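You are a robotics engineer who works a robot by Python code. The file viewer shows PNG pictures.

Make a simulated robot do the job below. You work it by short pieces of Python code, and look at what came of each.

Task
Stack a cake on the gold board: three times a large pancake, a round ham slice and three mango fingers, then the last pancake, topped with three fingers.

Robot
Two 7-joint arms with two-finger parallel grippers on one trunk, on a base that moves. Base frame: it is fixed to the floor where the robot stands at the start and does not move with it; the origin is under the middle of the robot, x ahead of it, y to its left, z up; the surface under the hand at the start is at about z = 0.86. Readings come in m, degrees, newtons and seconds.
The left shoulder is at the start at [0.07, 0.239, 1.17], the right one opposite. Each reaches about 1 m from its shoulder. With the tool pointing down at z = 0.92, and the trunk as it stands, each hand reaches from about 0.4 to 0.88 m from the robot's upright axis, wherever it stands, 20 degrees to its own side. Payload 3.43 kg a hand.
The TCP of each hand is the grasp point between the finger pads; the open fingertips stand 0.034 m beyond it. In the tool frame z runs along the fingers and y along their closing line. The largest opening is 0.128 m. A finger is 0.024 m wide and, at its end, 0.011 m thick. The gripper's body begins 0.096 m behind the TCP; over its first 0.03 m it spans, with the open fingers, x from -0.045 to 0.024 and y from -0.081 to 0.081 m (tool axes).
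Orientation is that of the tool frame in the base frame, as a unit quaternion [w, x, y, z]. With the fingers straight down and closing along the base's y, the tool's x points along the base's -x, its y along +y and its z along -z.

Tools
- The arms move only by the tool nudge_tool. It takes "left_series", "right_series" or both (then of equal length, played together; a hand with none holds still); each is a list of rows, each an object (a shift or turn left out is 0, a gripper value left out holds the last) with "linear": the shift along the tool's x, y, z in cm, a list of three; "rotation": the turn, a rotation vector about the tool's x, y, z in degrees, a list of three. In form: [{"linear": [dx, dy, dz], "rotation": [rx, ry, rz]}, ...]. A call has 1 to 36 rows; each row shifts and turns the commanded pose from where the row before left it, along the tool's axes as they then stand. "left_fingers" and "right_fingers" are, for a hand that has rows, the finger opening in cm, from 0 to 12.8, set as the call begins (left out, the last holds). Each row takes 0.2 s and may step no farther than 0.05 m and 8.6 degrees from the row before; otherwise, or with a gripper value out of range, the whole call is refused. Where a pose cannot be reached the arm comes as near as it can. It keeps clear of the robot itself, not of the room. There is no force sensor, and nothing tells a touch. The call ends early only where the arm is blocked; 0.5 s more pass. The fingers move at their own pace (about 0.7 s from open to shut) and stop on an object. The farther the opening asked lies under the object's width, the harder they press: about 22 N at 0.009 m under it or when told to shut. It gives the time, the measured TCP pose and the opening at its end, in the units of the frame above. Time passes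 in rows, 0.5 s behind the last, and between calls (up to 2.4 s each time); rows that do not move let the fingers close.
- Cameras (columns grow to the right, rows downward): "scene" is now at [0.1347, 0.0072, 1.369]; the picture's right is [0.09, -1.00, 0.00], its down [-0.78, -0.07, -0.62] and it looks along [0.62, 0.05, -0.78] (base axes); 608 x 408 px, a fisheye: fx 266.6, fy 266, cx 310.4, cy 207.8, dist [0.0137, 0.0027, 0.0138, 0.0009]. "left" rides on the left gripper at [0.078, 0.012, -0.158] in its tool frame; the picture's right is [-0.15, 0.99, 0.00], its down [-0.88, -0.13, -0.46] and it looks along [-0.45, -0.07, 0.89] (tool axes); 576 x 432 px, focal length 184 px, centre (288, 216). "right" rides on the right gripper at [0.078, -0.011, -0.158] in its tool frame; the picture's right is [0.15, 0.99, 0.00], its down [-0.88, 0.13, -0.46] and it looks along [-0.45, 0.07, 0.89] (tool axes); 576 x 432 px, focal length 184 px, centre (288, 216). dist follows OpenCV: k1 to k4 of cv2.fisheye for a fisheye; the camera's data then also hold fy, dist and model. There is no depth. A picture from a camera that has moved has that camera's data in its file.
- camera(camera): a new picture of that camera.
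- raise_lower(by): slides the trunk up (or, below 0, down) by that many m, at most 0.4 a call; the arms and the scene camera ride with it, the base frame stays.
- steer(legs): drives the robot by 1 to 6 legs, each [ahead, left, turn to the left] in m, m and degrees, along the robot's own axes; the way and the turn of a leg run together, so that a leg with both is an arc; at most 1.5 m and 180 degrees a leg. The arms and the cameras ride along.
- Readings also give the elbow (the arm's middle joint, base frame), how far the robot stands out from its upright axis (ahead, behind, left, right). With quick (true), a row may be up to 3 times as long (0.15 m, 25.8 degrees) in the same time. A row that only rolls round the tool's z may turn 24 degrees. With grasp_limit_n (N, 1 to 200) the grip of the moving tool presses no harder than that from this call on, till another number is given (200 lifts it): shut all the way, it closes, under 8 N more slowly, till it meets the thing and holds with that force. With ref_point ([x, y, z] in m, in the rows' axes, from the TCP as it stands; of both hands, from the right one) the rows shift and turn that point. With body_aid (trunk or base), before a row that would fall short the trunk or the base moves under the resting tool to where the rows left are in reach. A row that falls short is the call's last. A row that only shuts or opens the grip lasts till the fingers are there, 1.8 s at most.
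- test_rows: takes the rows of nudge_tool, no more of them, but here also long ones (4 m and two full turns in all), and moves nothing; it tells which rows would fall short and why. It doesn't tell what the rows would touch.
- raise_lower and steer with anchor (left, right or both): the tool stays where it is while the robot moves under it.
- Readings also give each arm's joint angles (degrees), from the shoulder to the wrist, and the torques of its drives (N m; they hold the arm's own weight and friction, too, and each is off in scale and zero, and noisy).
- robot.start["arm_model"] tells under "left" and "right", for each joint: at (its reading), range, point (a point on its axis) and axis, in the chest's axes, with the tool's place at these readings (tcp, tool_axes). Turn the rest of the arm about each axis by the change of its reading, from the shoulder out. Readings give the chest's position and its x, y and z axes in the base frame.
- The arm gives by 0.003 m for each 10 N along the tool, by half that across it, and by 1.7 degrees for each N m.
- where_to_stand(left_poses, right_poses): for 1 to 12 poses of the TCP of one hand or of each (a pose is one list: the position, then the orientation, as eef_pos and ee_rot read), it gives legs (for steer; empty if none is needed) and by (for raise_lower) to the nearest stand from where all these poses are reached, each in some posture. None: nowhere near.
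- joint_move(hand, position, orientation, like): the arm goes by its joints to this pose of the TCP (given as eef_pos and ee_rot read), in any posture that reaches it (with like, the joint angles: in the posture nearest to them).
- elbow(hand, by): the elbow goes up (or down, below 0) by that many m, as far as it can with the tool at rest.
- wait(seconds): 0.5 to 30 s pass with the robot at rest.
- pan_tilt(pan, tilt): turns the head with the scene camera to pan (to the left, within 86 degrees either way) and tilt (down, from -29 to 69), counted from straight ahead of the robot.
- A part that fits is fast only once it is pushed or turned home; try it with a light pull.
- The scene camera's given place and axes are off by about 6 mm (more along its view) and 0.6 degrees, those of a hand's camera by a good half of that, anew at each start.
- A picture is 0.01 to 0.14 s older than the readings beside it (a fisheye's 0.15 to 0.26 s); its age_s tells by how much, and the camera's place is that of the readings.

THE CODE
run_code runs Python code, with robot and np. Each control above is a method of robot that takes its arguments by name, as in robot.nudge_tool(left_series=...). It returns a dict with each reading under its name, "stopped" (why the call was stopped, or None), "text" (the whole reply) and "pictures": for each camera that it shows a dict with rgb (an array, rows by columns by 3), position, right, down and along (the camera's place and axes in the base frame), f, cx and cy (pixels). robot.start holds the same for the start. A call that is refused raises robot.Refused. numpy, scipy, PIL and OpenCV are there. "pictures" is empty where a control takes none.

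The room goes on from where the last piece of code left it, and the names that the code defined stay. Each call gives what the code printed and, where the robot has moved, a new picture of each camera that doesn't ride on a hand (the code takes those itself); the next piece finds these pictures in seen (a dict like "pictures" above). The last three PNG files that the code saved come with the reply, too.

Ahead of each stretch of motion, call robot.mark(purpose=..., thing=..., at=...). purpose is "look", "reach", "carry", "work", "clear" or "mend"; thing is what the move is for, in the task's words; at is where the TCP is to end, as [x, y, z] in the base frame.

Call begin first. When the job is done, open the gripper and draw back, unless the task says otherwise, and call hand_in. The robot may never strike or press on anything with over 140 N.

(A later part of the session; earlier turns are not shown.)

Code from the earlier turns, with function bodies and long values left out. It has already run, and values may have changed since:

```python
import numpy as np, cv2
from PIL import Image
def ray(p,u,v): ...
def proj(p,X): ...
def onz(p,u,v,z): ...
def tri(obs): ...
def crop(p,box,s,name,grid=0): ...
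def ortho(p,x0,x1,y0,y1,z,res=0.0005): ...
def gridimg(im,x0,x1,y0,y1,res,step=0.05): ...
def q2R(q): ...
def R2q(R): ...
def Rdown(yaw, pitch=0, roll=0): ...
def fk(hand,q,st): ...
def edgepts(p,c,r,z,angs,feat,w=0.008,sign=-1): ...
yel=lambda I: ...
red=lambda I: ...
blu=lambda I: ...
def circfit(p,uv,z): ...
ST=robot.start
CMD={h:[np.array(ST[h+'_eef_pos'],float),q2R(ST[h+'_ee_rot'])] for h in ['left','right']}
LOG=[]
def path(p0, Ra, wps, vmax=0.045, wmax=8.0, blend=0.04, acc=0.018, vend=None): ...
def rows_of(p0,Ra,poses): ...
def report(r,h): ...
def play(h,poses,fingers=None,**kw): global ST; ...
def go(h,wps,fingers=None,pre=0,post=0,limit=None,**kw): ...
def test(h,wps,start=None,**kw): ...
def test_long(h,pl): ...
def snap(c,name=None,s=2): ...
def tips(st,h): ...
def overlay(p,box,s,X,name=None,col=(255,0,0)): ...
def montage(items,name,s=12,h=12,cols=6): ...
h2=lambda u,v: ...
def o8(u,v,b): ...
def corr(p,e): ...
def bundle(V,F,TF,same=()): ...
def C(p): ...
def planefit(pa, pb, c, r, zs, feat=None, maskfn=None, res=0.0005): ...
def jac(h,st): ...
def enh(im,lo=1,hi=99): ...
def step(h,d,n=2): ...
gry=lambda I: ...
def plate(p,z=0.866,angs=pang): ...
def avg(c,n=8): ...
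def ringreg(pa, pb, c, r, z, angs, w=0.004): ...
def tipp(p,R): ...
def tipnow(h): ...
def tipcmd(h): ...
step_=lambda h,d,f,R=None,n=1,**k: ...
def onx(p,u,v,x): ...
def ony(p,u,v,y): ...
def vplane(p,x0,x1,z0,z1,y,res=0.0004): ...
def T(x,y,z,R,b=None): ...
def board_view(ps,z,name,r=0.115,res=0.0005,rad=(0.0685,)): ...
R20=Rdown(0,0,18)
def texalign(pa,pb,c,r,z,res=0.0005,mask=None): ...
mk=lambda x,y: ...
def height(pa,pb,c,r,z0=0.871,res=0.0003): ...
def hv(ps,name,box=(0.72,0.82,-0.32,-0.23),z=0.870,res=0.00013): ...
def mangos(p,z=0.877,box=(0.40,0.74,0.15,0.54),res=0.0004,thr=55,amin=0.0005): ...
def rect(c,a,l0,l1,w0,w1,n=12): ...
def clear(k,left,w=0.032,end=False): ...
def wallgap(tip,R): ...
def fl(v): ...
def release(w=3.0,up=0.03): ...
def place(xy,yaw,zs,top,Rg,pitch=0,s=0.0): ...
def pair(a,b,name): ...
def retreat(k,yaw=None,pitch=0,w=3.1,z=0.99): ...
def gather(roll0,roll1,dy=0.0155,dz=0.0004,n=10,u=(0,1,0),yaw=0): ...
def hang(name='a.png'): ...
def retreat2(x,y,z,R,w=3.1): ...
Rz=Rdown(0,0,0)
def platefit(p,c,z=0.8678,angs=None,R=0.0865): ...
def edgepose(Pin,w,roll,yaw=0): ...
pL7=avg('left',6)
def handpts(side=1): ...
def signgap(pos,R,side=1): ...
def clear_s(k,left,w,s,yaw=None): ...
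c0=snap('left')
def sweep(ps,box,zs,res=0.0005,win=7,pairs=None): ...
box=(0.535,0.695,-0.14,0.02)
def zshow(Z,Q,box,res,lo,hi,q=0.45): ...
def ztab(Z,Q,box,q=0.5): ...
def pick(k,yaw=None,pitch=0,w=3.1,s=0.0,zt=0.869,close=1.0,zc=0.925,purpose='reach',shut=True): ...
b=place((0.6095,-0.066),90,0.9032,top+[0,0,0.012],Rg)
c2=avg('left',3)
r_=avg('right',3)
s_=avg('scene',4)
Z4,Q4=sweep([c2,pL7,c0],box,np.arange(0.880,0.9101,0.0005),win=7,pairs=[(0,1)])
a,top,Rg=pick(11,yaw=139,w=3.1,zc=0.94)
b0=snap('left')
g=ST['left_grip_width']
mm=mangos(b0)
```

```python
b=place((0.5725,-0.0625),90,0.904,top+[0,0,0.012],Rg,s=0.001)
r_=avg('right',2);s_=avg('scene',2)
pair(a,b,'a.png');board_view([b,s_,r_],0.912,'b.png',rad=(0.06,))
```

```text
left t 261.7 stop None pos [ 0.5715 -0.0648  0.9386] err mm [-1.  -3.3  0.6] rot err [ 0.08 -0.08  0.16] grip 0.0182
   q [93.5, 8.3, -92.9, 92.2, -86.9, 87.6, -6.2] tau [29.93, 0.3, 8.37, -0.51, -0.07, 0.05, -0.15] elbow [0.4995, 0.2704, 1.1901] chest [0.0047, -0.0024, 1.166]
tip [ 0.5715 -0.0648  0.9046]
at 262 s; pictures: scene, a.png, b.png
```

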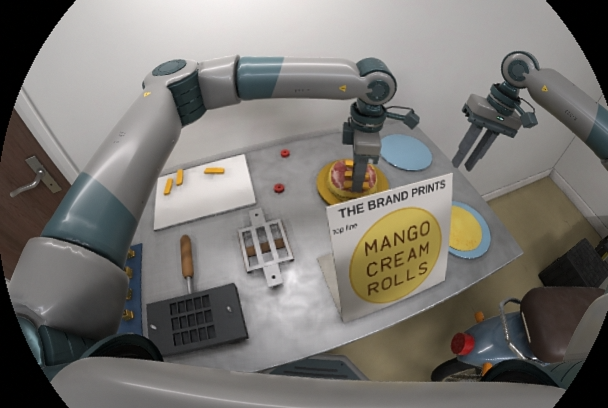

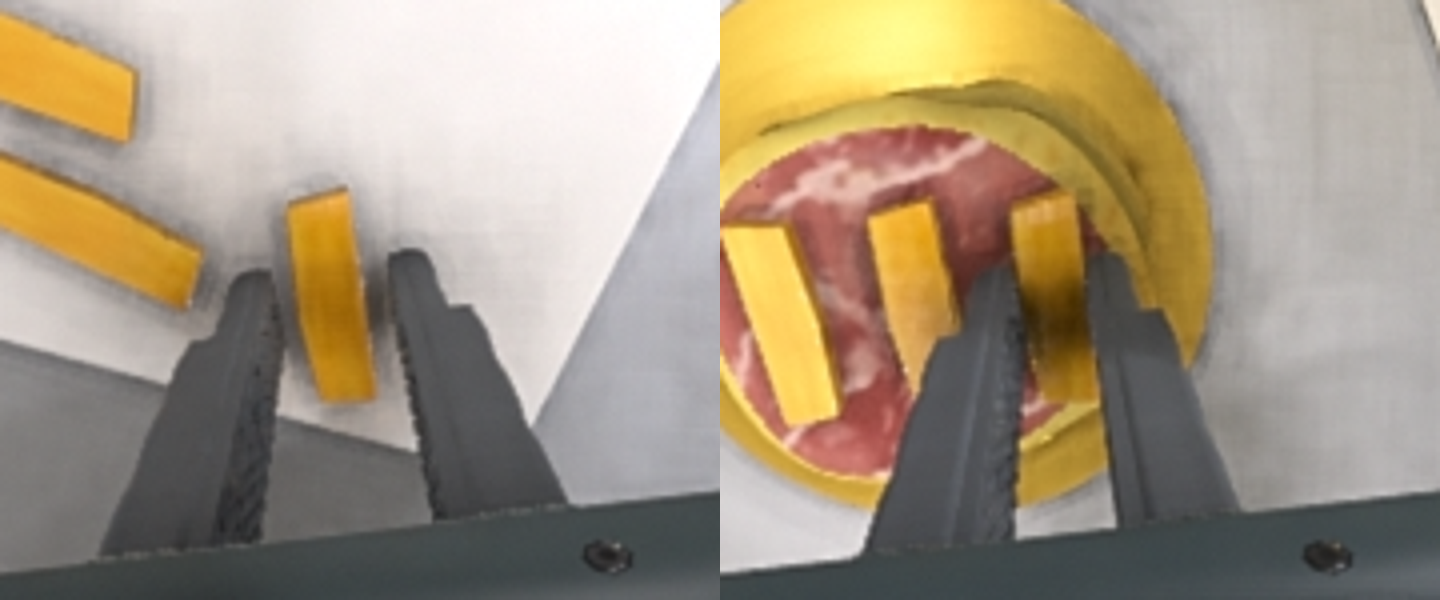

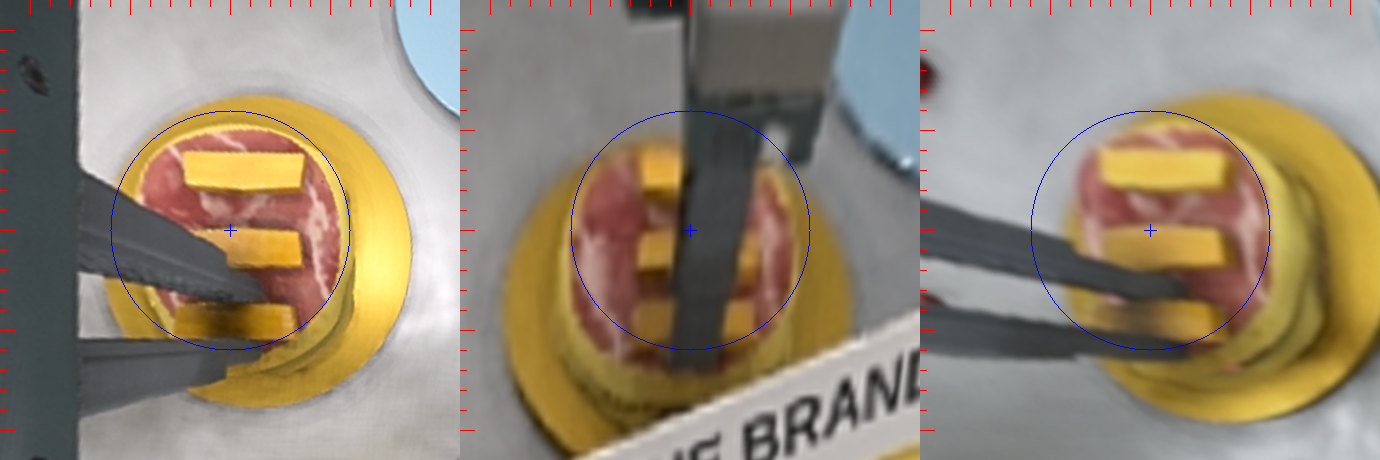

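```python
retreat2(0.585,0.25,1.0,Rdown(15,3),w=2.4)
pL9=avg('left',4);pR9=avg('right',6);pS9=avg('scene',6)
board_view([pL9,pS9,pR9],0.912,'b.png',rad=(0.06,))
hv([pR9,pS9],'a.png',box=(0.39,0.60,-0.45,-0.23),z=0.870,res=0.0003)
print(platefit(pR9,(0.494,-0.3385),angs=np.arange(0,360,4)))
Image.fromarray(pR9['rgb']).resize((1152,864),Image.BICUBIC).save('c.png')
```

```text
left t 265.7 stop None pos [0.583  0.2497 1.0354] err mm [-0.3  0.2  1.4] rot err [ 0.1  -0.22  0.06] grip 0.0235
   q [97.8, 46.6, -84.4, 108.6, -84.7, 98.1, -102.5] tau [26.47, -1.55, 7.9, -0.74, -0.29, 0.11, -0.15] elbow [0.3838, 0.529, 1.2151] chest [0.0051, -0.0003, 1.1687]
(array([ 0.4938, -0.3383,  0.0868]), 84, np.float64(0.36))
at 266 s; pictures: scene, b.png, a.png, c.png
```

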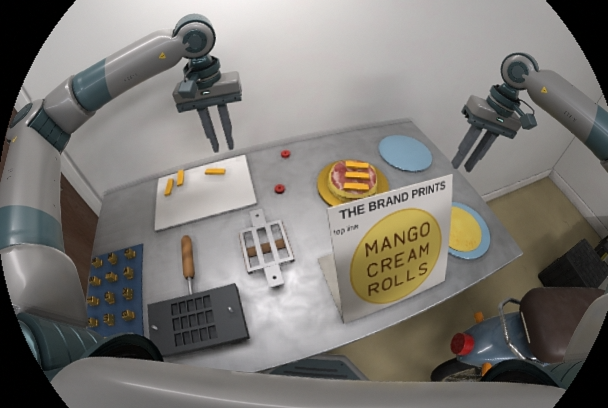

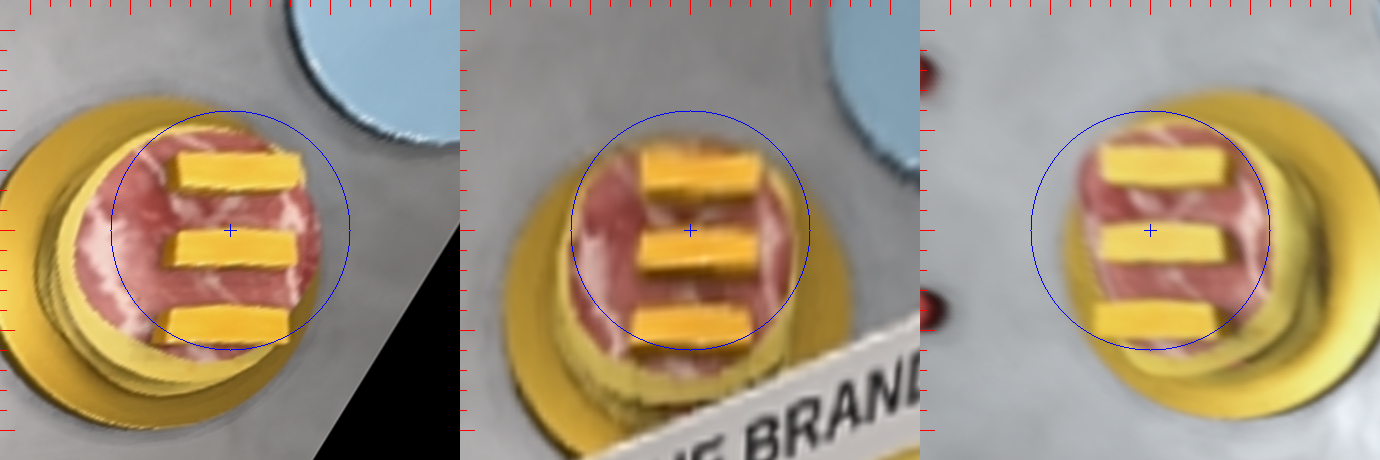

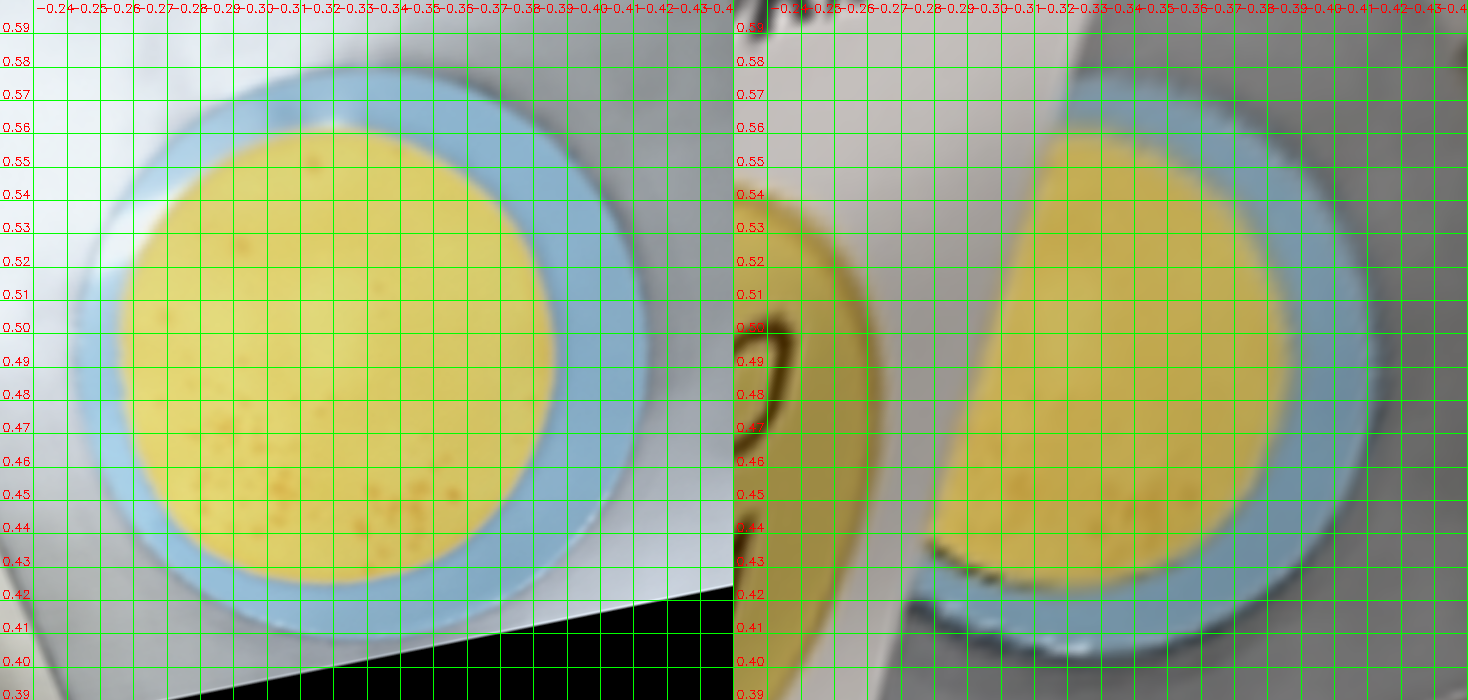

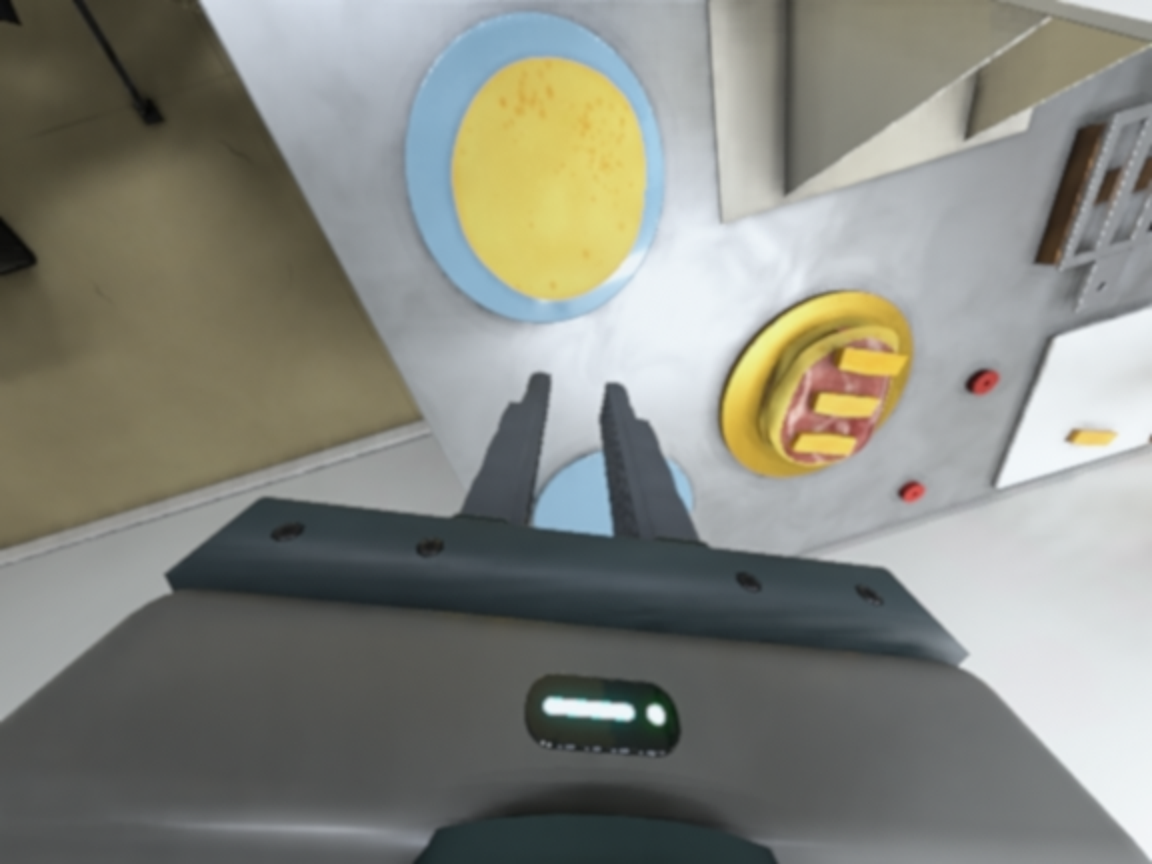

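```python
w=0.018
Pa=np.array([0.494,-0.3825,0.8685])
e=edgepose(Pa,w,0)
robot.mark(purpose='reach',thing='last pancake',at=fl(e[0]))
go('right',[T(0.497,-0.389,0.925,Rz,0.035),e],fingers=1.8,limit=12,vend=0.003)
print(tipnow('right'),tipcmd('right'))
qR0=avg('right',4); qS0=avg('scene',4)
hv([qR0,qS0],'a.png',box=(0.43,0.56,-0.45,-0.35),z=0.870,res=0.00016)
print(platefit(qR0,(0.494,-0.3385),angs=np.arange(0,360,4)))
for r in LOG:
    p=np.array(r['right_eef_pos'])
    if abs(p[0]-0.495)<0.012 and abs(p[1]+0.39)<0.03 and p[2]<0.93: print(r['time_s'],np.round(p,4),r['right_joint torques'][:4],r['right_grip_width'])
```

```text
right t 267.9 stop None pos [ 0.494  -0.3929  0.9054] err mm [ 0.  -1.4  2.9] rot err [ 0.11  0.   -0.11] grip 0.0186
   q [89.5, 69.5, -94.0, 119.7, -92.5, 85.9, -129.7] tau [15.2, -0.19, 4.58, 2.72, 0.28, -0.17, 0.1] elbow [0.2499, -0.6275, 1.1652] chest [0.0027, -0.0009, 1.1688]
[ 0.494  -0.3928  0.8714] [ 0.494  -0.3915  0.8685]
(array([ 0.4936, -0.3385,  0.0871]), 71, np.float64(0.67))
21.4 [ 0.498  -0.3866  0.9102] [17.33, -0.66, 6.17, 2.43] 0.0361
22.4 [ 0.4985 -0.3804  0.9108] [16.43, -0.02, 5.32, 2.59] 0.0237
23.3 [ 0.499  -0.377   0.9105] [17.48, -0.18, 4.91, 1.9] 0.0128
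24.0 [ 0.4996 -0.3724  0.9108] [16.45, -0.3, 5.67, 2.73] 0.0061
98.9 [ 0.4969 -0.3842  0.908 ] [16.06, -0.14, 4.67, 2.01] 0.0354
101.2 [ 0.4981 -0.3702  0.9081] [16.4, -0.5, 5.43, 2.84] 0.0041
169.1 [ 0.4981 -0.3831  0.9064] [15.41, 0.69, 4.73, 1.66] 0.0357
171.4 [ 0.4956 -0.3686  0.9062] [15.16, 0.21, 3.62, 3.22] 0.004
267.9 [ 0.494  -0.3929  0.9054] [15.2, -0.19, 4.58, 2.72] 0.0186
at 268 s; pictures: scene, a.png
```

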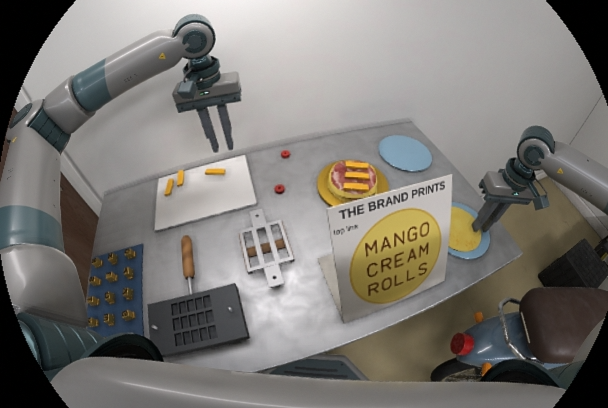

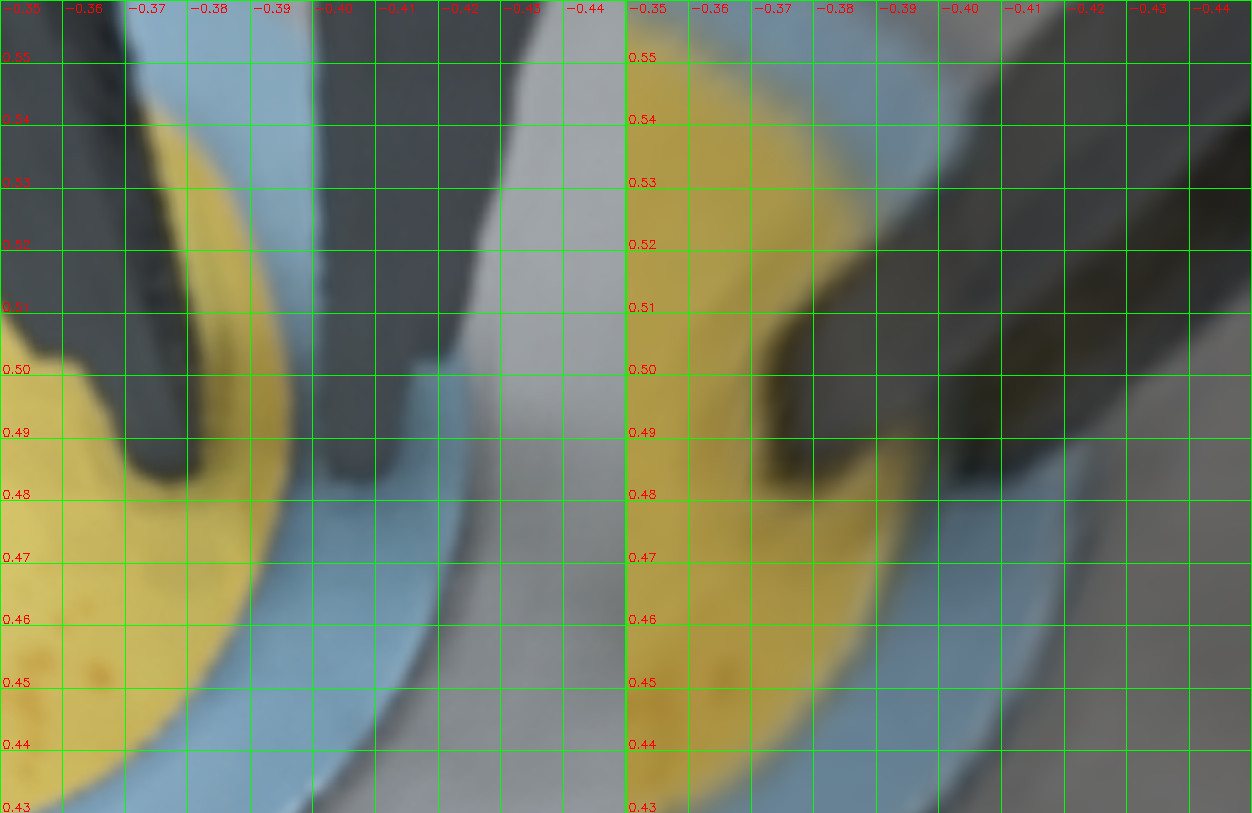

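```python
w=0.0185
ys=[-0.385,-0.390,-0.396,-0.402,-0.407,-0.4105,-0.413,-0.4145,-0.4152,-0.4155,-0.4155]
rs=[0,0,0,0,0.5,3,7,11.5,15.5,18.5,19.5]
ps=[edgepose((0.494,y,0.8691),w,r) for y,r in zip(ys,rs)]
robot.mark(purpose='work',thing='last pancake',at=fl(ps[-1][0]))
play('right',ps)
print(tipnow('right'),tipcmd('right'))
qR1=avg('right',4); qS1=avg('scene',8)
hv([qR1,qS1],'a.png',box=(0.43,0.56,-0.46,-0.37),z=0.870,res=0.00016)
print(platefit(qR1,(0.494,-0.3385),angs=np.arange(0,360,4)))
Image.fromarray(np.hstack([np.array(crop(qR1,(230,130,350,260),6,None)),np.array(crop(qS1,(450,195,510,260),12,None))])).save('b.png')
```

```text
right t 270.7 stop None pos [ 0.4941 -0.4371  0.8996] err mm [ 0.1 -1.5  1.5] rot err [ 0.31 -0.13  0.09] grip 0.0184
   q [84.3, 79.0, -90.7, 108.6, -75.6, 74.8, -153.5] tau [13.05, 2.47, 4.65, 1.35, 0.01, -0.06, -0.01] elbow [0.182, -0.6532, 1.1591] chest [0.0027, -0.0012, 1.1686]
[ 0.4942 -0.4256  0.8676] [ 0.494  -0.4242  0.866 ]
(array([ 0.4932, -0.34  ,  0.0868]), 53, np.float64(0.47))
at 271 s; pictures: scene, a.png, b.png
```

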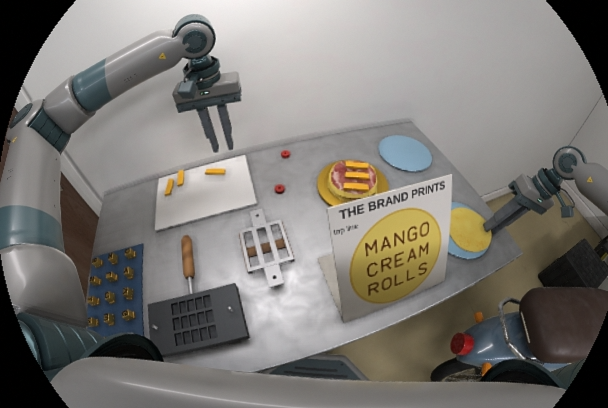

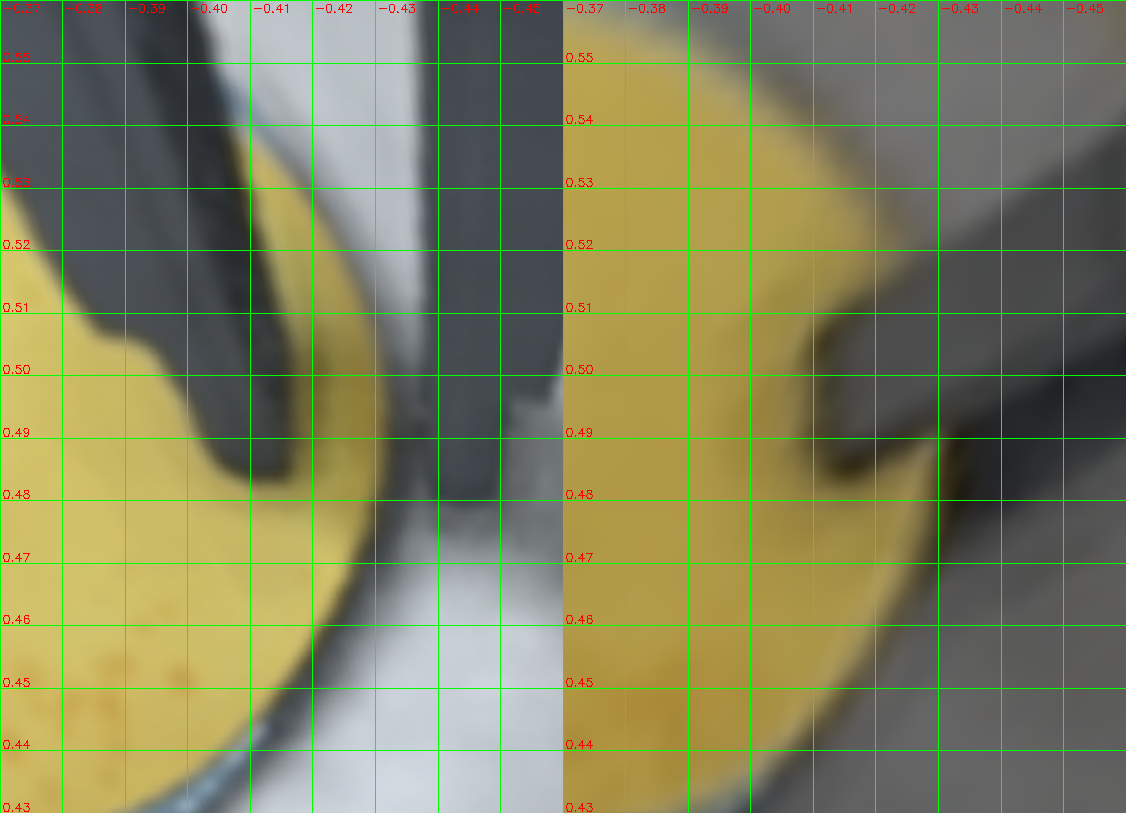

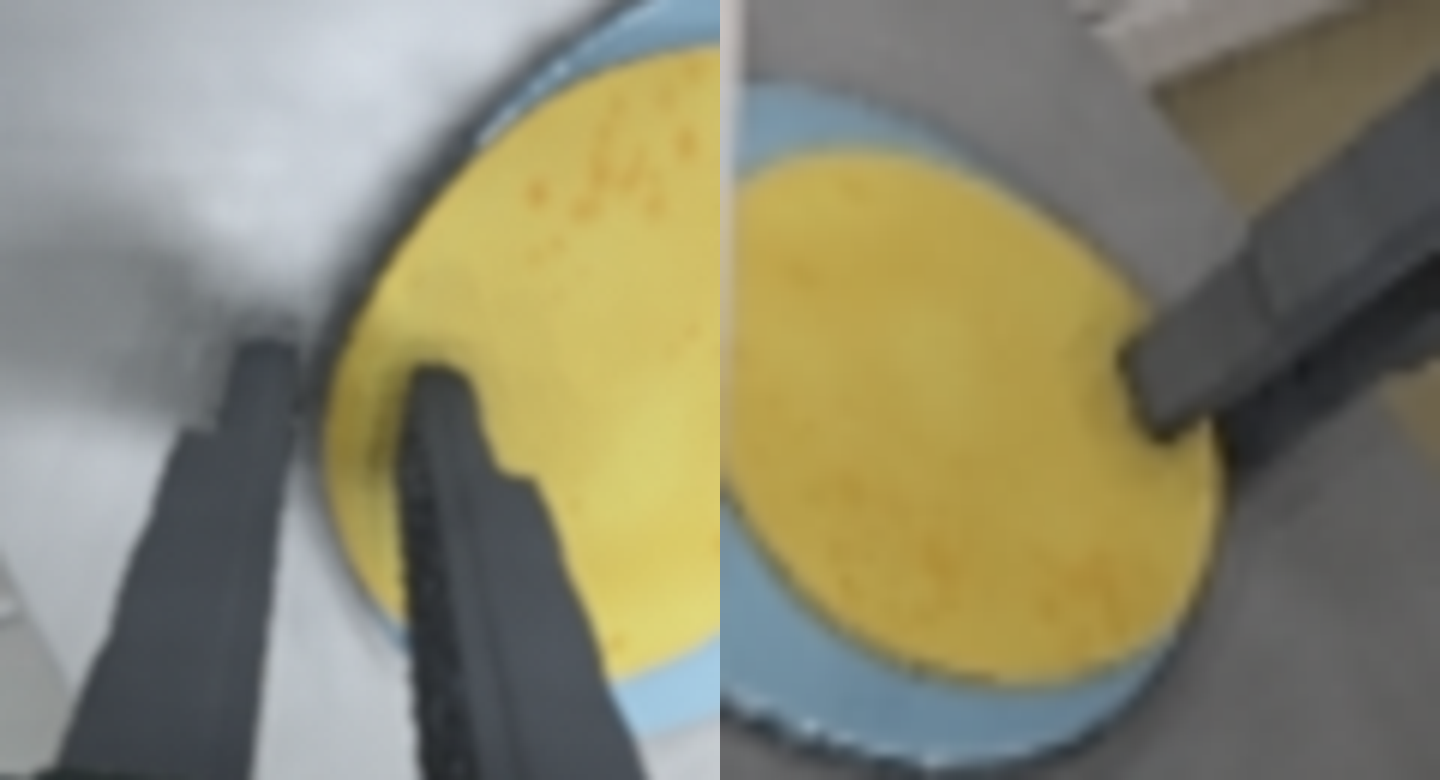

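```python
t0=tipcmd('right');t1=np.array([0.494,-0.4240,0.8688]);R=Rdown(0,0,19.5)
ps=[(tipp(t0+(t1-t0)*f,R),R) for f in (0.17,0.36,0.55,0.74,0.9,1,1)]
robot.mark(purpose='reach',thing='last pancake',at=fl(ps[-1][0]))
play('right',ps,0.0,grasp_limit_n=8)
print(tipnow('right'),tipcmd('right'))
qR2=avg('right',4); qS2=avg('scene',6)
print(platefit(qR2,(0.494,-0.3385),angs=np.arange(0,360,4)))
Image.fromarray(np.hstack([np.array(crop(qR2,(230,130,350,260),6,None)),np.array(crop(qS2,(450,195,510,260),12,None))])).save('b.png')
```

```text
right t 273.2 stop None pos [ 0.4938 -0.4372  0.9015] err mm [-0.2 -1.9  0.7] rot err [ 0.31 -0.32 -0.17] grip 0.0022
   q [84.3, 79.2, -90.4, 108.7, -75.6, 74.9, -153.4] tau [14.55, 0.32, 5.03, 2.66, 0.67, -0.39, 0.15] elbow [0.1803, -0.6536, 1.1573] chest [0.003, -0.0006, 1.1686]
[ 0.494  -0.4257  0.8695] [ 0.494  -0.424   0.8688]
(array([ 0.4929, -0.3399,  0.0871]), 56, np.float64(0.33))
at 273 s; pictures: scene, b.png
```

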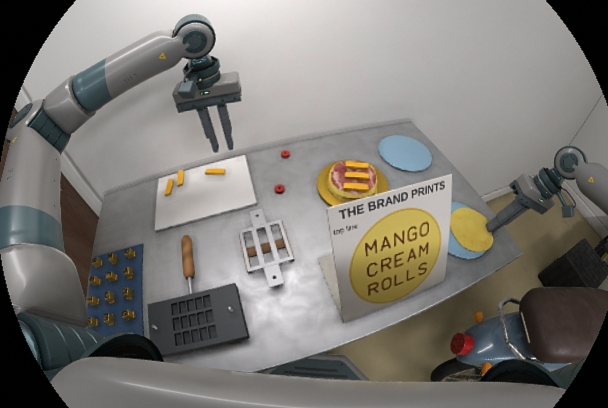

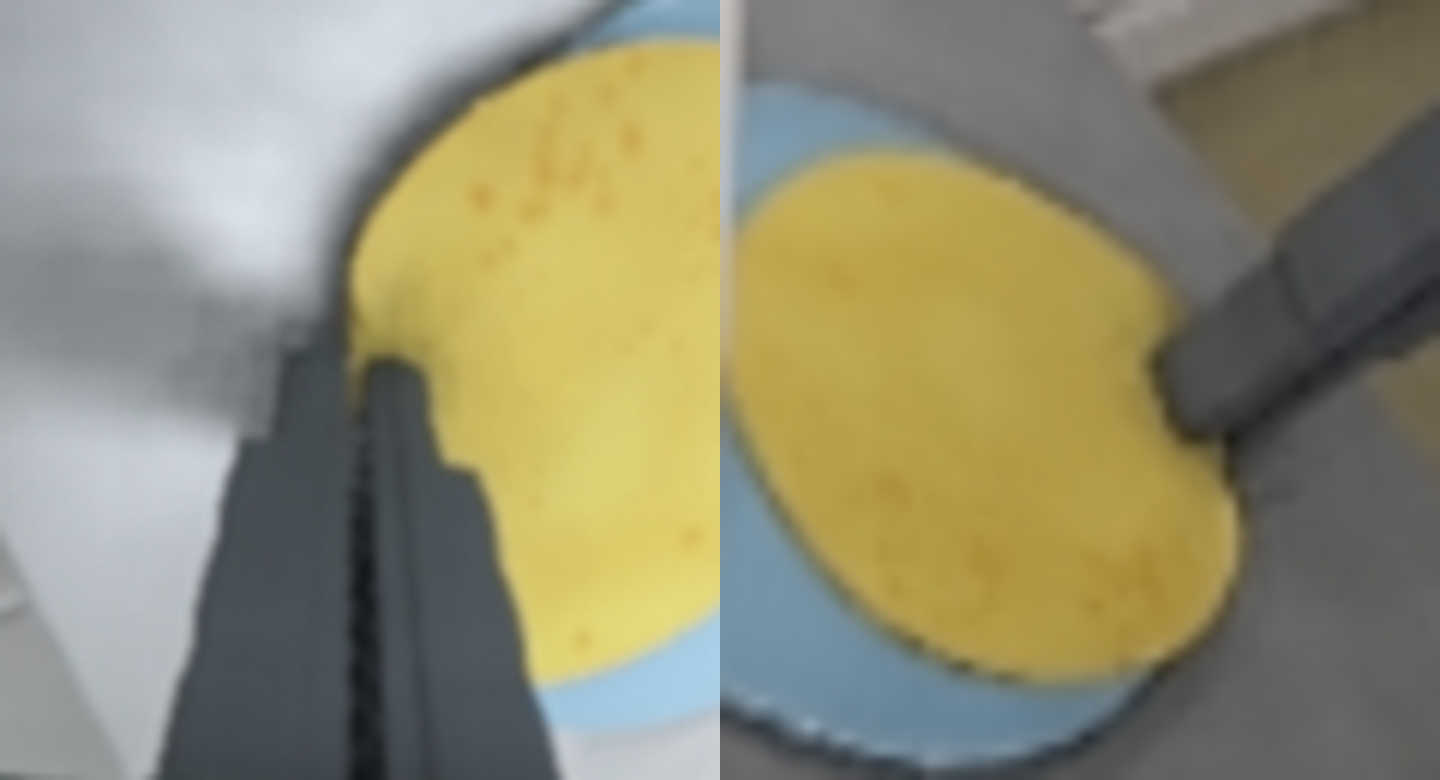

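```python
t=tipcmd('right')
e=T(0.611,0.010,1.045,Rz)
robot.mark(purpose='carry',thing='last pancake',at=fl(e[0]))
wps=[T(t[0],t[1]+0.008,t[2]+0.04,Rdown(0,0,14),0.03),T(0.497,-0.38,0.968,Rdown(0,0,4)),T(0.505,-0.36,1.035,Rz),T(0.611,-0.29,1.056,Rz),T(0.611,-0.05,1.056,Rz),e]
ps=path(*CMD['right'],wps,vmax=0.027,acc=0.005);print(len(ps),min(signgap(p,R,-1) for p,R in ps))
assert len(ps)<=36
play('right',ps)
p,s,l=hang('a.png')
board_view([p,s,l],0.912,'b.png',rad=(0.06,0.0685))
print(tipnow('right'))
```

```text
27 92
right t 279.1 stop None pos [0.611  0.0106 1.079 ] err mm [0.  0.6 0. ] rot err [ 0.    0.   -0.34] grip 0.0022
   q [103.7, 12.9, -87.2, 85.7, -77.3, 96.6, -105.9] tau [29.63, 0.54, 6.11, 0.47, 0.29, -0.3, 0.03] elbow [0.4803, -0.3015, 1.2693] chest [0.0051, 0.0011, 1.1679]
[0.611  0.0106 1.045 ]
at 280 s; pictures: scene, a.png, b.png
```

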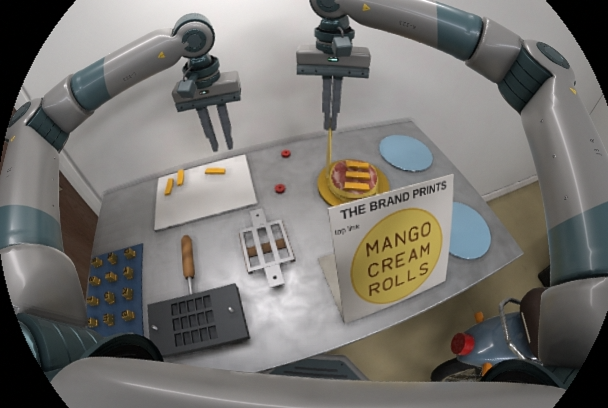

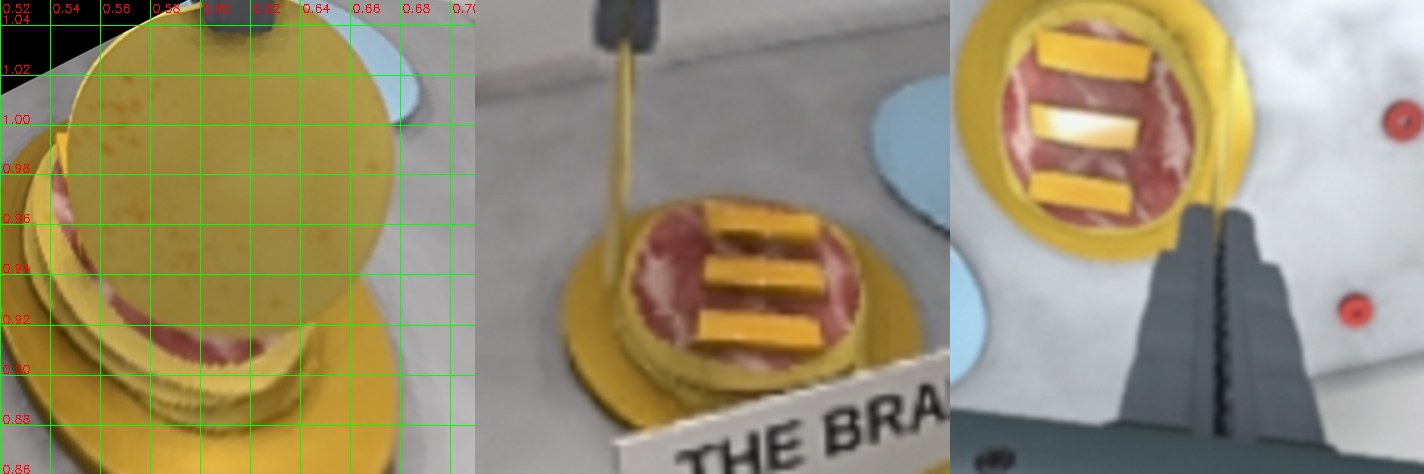

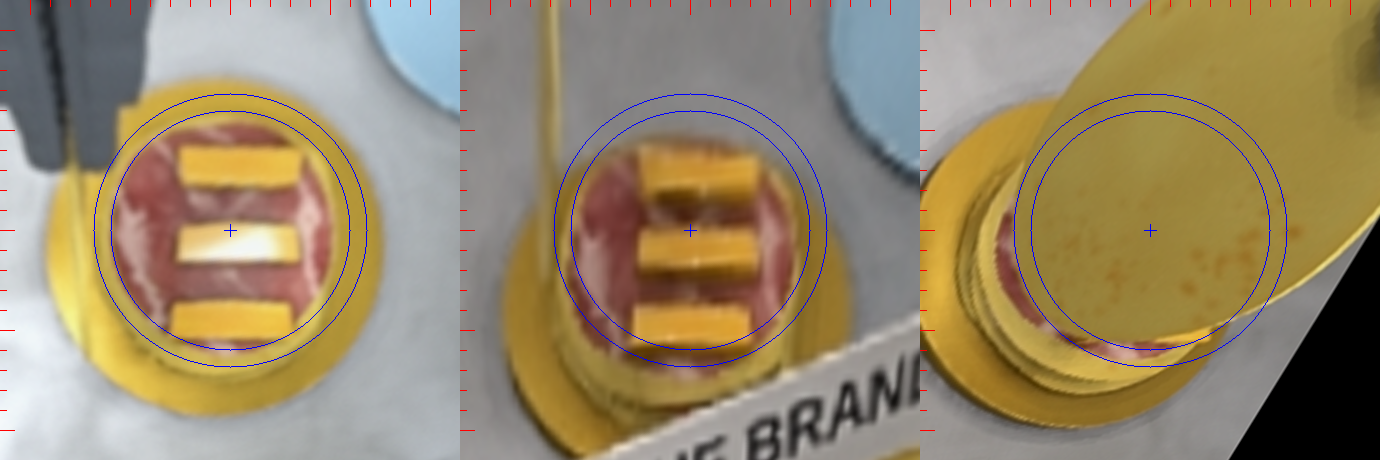

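```python
e=T(0.609,-0.116,0.926,R20)
robot.mark(purpose='carry',thing='last pancake',at=fl(e[0]))
go('right',[T(0.609,-0.004,1.029,Rz,0.006),T(0.609,-0.005,1.018,Rz,0.005),T(0.609,-0.024,1.011,Rz,0.01),T(0.609,-0.046,0.995,Rdown(0,0,2))],vmax=0.009,acc=0.003)
p=avg('right',3);s=avg('scene',5);l=avg('left',3)
board_view([p,s,l],0.892,'b.png',rad=(0.06,0.0685))
Image.fromarray(np.hstack([np.array(crop(s,(310,120,395,215),7,None)),np.array(crop(p,(200,110,370,280),4,None))[:665]])).save('a.png')
print(tipnow('right'))
```

```text
right t 283.0 stop None pos [ 0.6102 -0.0467  1.0276] err mm [ 1.2  0.5 -1.4] rot err [-0.05  0.23 -0.23] grip 0.0022
   q [100.1, 21.6, -89.2, 94.0, -79.8, 92.0, -107.1] tau [28.51, -0.38, 7.27, 0.5, 0.39, -0.3, 0.01] elbow [0.4715, -0.3686, 1.241] chest [0.0057, 0.0006, 1.1669]
[ 0.6101 -0.0455  0.9936]
at 283 s; pictures: scene, b.png, a.png
```

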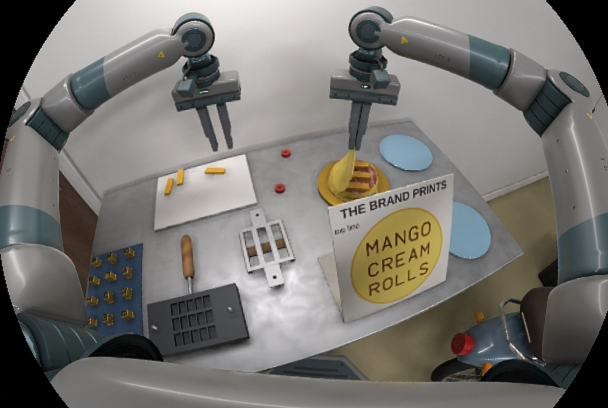

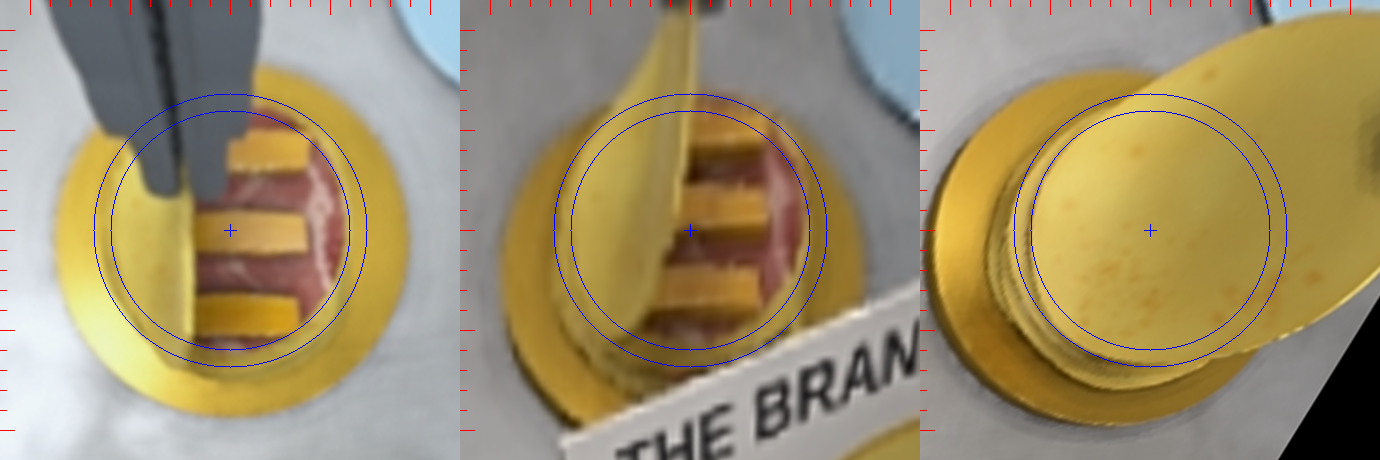

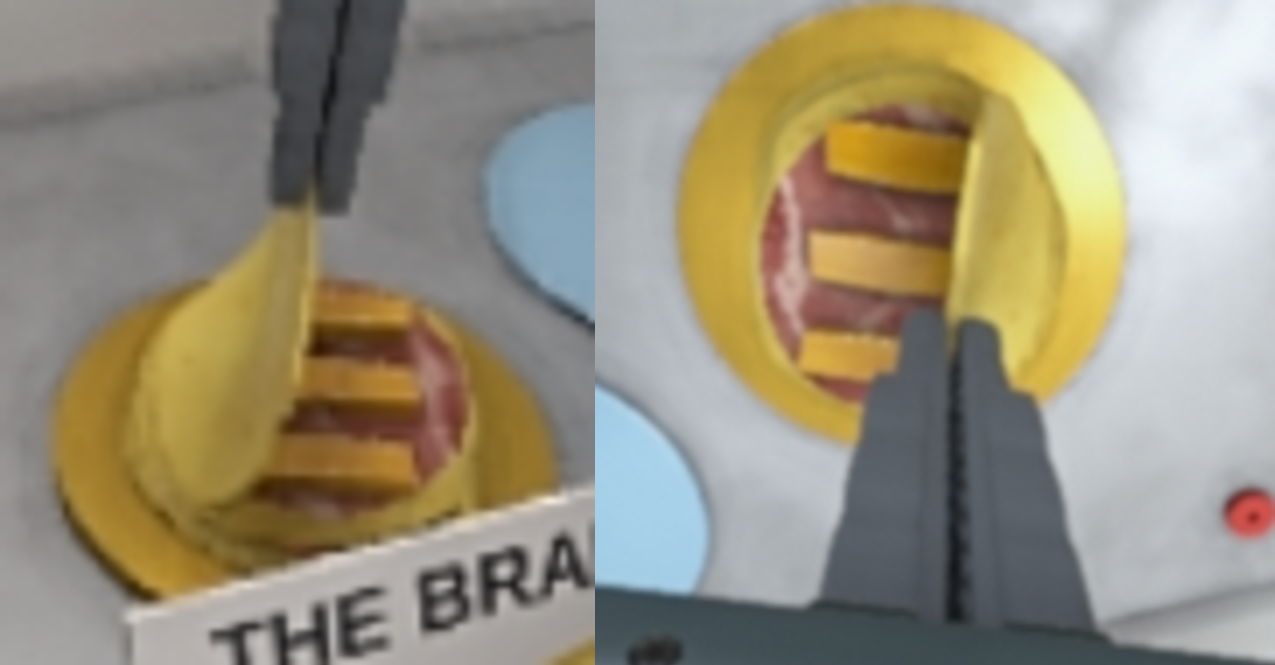

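```python
go('right',[T(0.609,-0.071,0.972,Rdown(0,0,6)),T(0.609,-0.096,0.947,Rdown(0,0,13)),T(0.609,-0.113,0.927,R20)],vmax=0.011,acc=0.003)
p=avg('right',3);s=avg('scene',5);l=avg('left',3)
board_view([p,s,l],0.914,'b.png',rad=(0.06,0.0685))
Image.fromarray(np.hstack([np.array(crop(s,(310,130,405,225),7,None)),np.array(crop(p,(220,110,390,280),4,None))[:665]])).save('a.png')
print(tipnow('right'))
```

```text
right t 286.2 stop None pos [ 0.6094 -0.1252  0.9574] err mm [ 0.4 -1.7 -1.9] rot err [-0.05 -0.21 -0.15] grip 0.0022
   q [88.7, 38.9, -85.2, 102.4, -82.4, 77.8, -117.2] tau [27.12, -0.56, 6.46, 2.49, 0.59, -0.36, 0.19] elbow [0.4244, -0.4855, 1.1617] chest [0.0055, 0.0001, 1.1669]
[ 0.6095 -0.1147  0.9251]
at 286 s; pictures: scene, b.png, a.png
```

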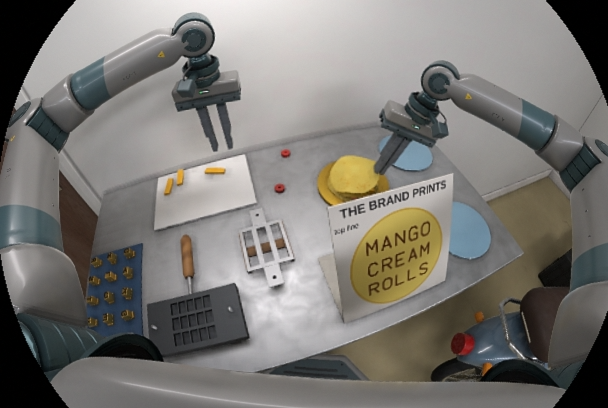

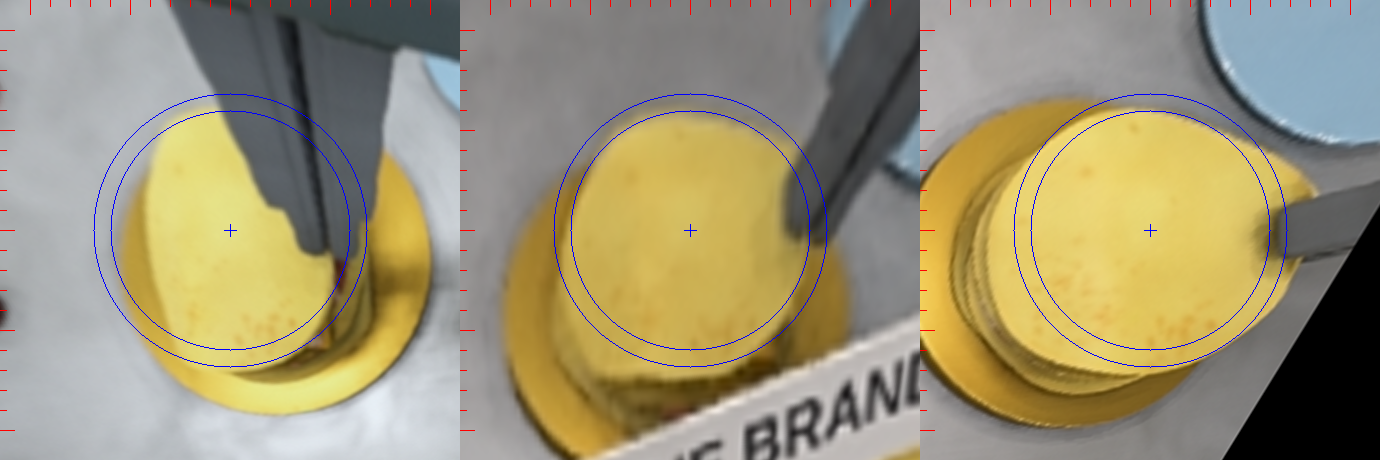

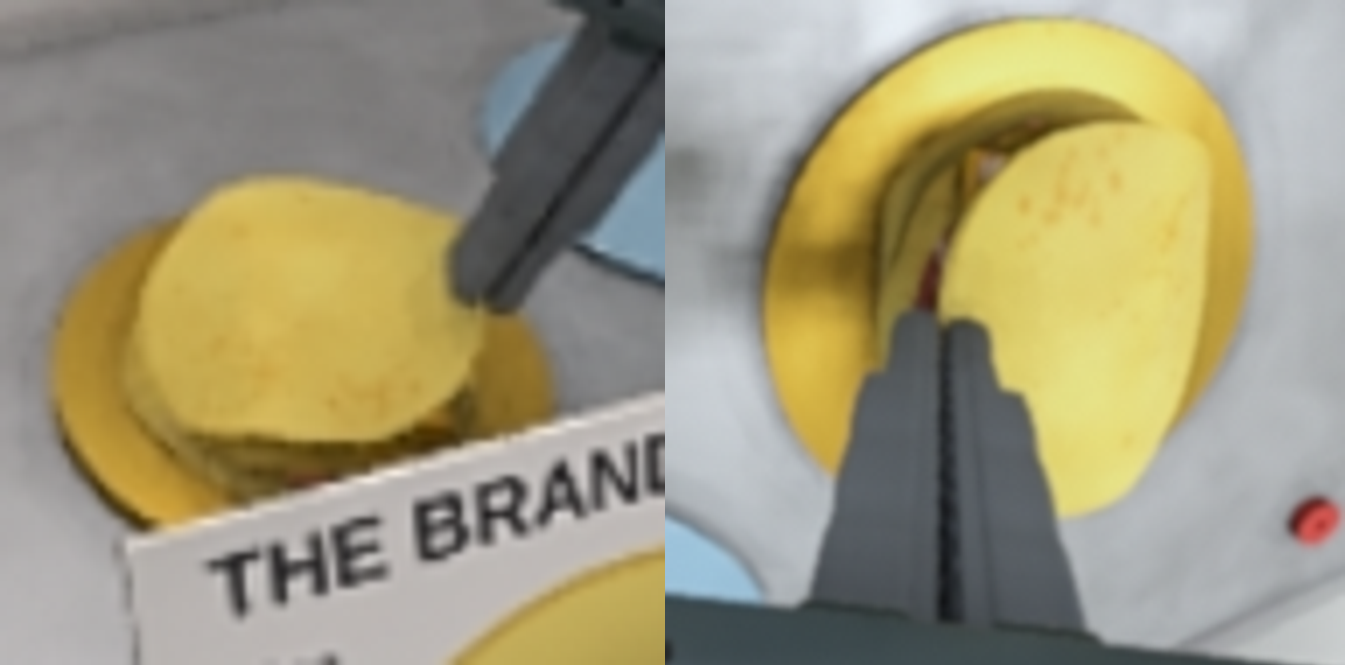

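```python
p=avg('right',8);s=avg('scene',12);l=avg('left',6)
qR5,qS5,qL5=p,s,l
hv([p,s],'a.png',box=(0.52,0.62,-0.14,-0.05),z=0.911,res=0.00013)
im=np.array(crop(p,(265,125,335,200),11,None)).astype(float);im=255*(im/255)**0.7
im2=np.array(crop(s,(335,165,395,210),14,None)).astype(float);im2=255*(im2/255)**0.6
o=np.zeros((825,770+840,3),np.uint8);o[:,:770]=im;o[:630,770:]=im2
Image.fromarray(o).save('b.png')
print(C(p)['position'])
```

```text
[ 0.5343 -0.1828  1.1032]
at 286 s; pictures: a.png, b.png
```

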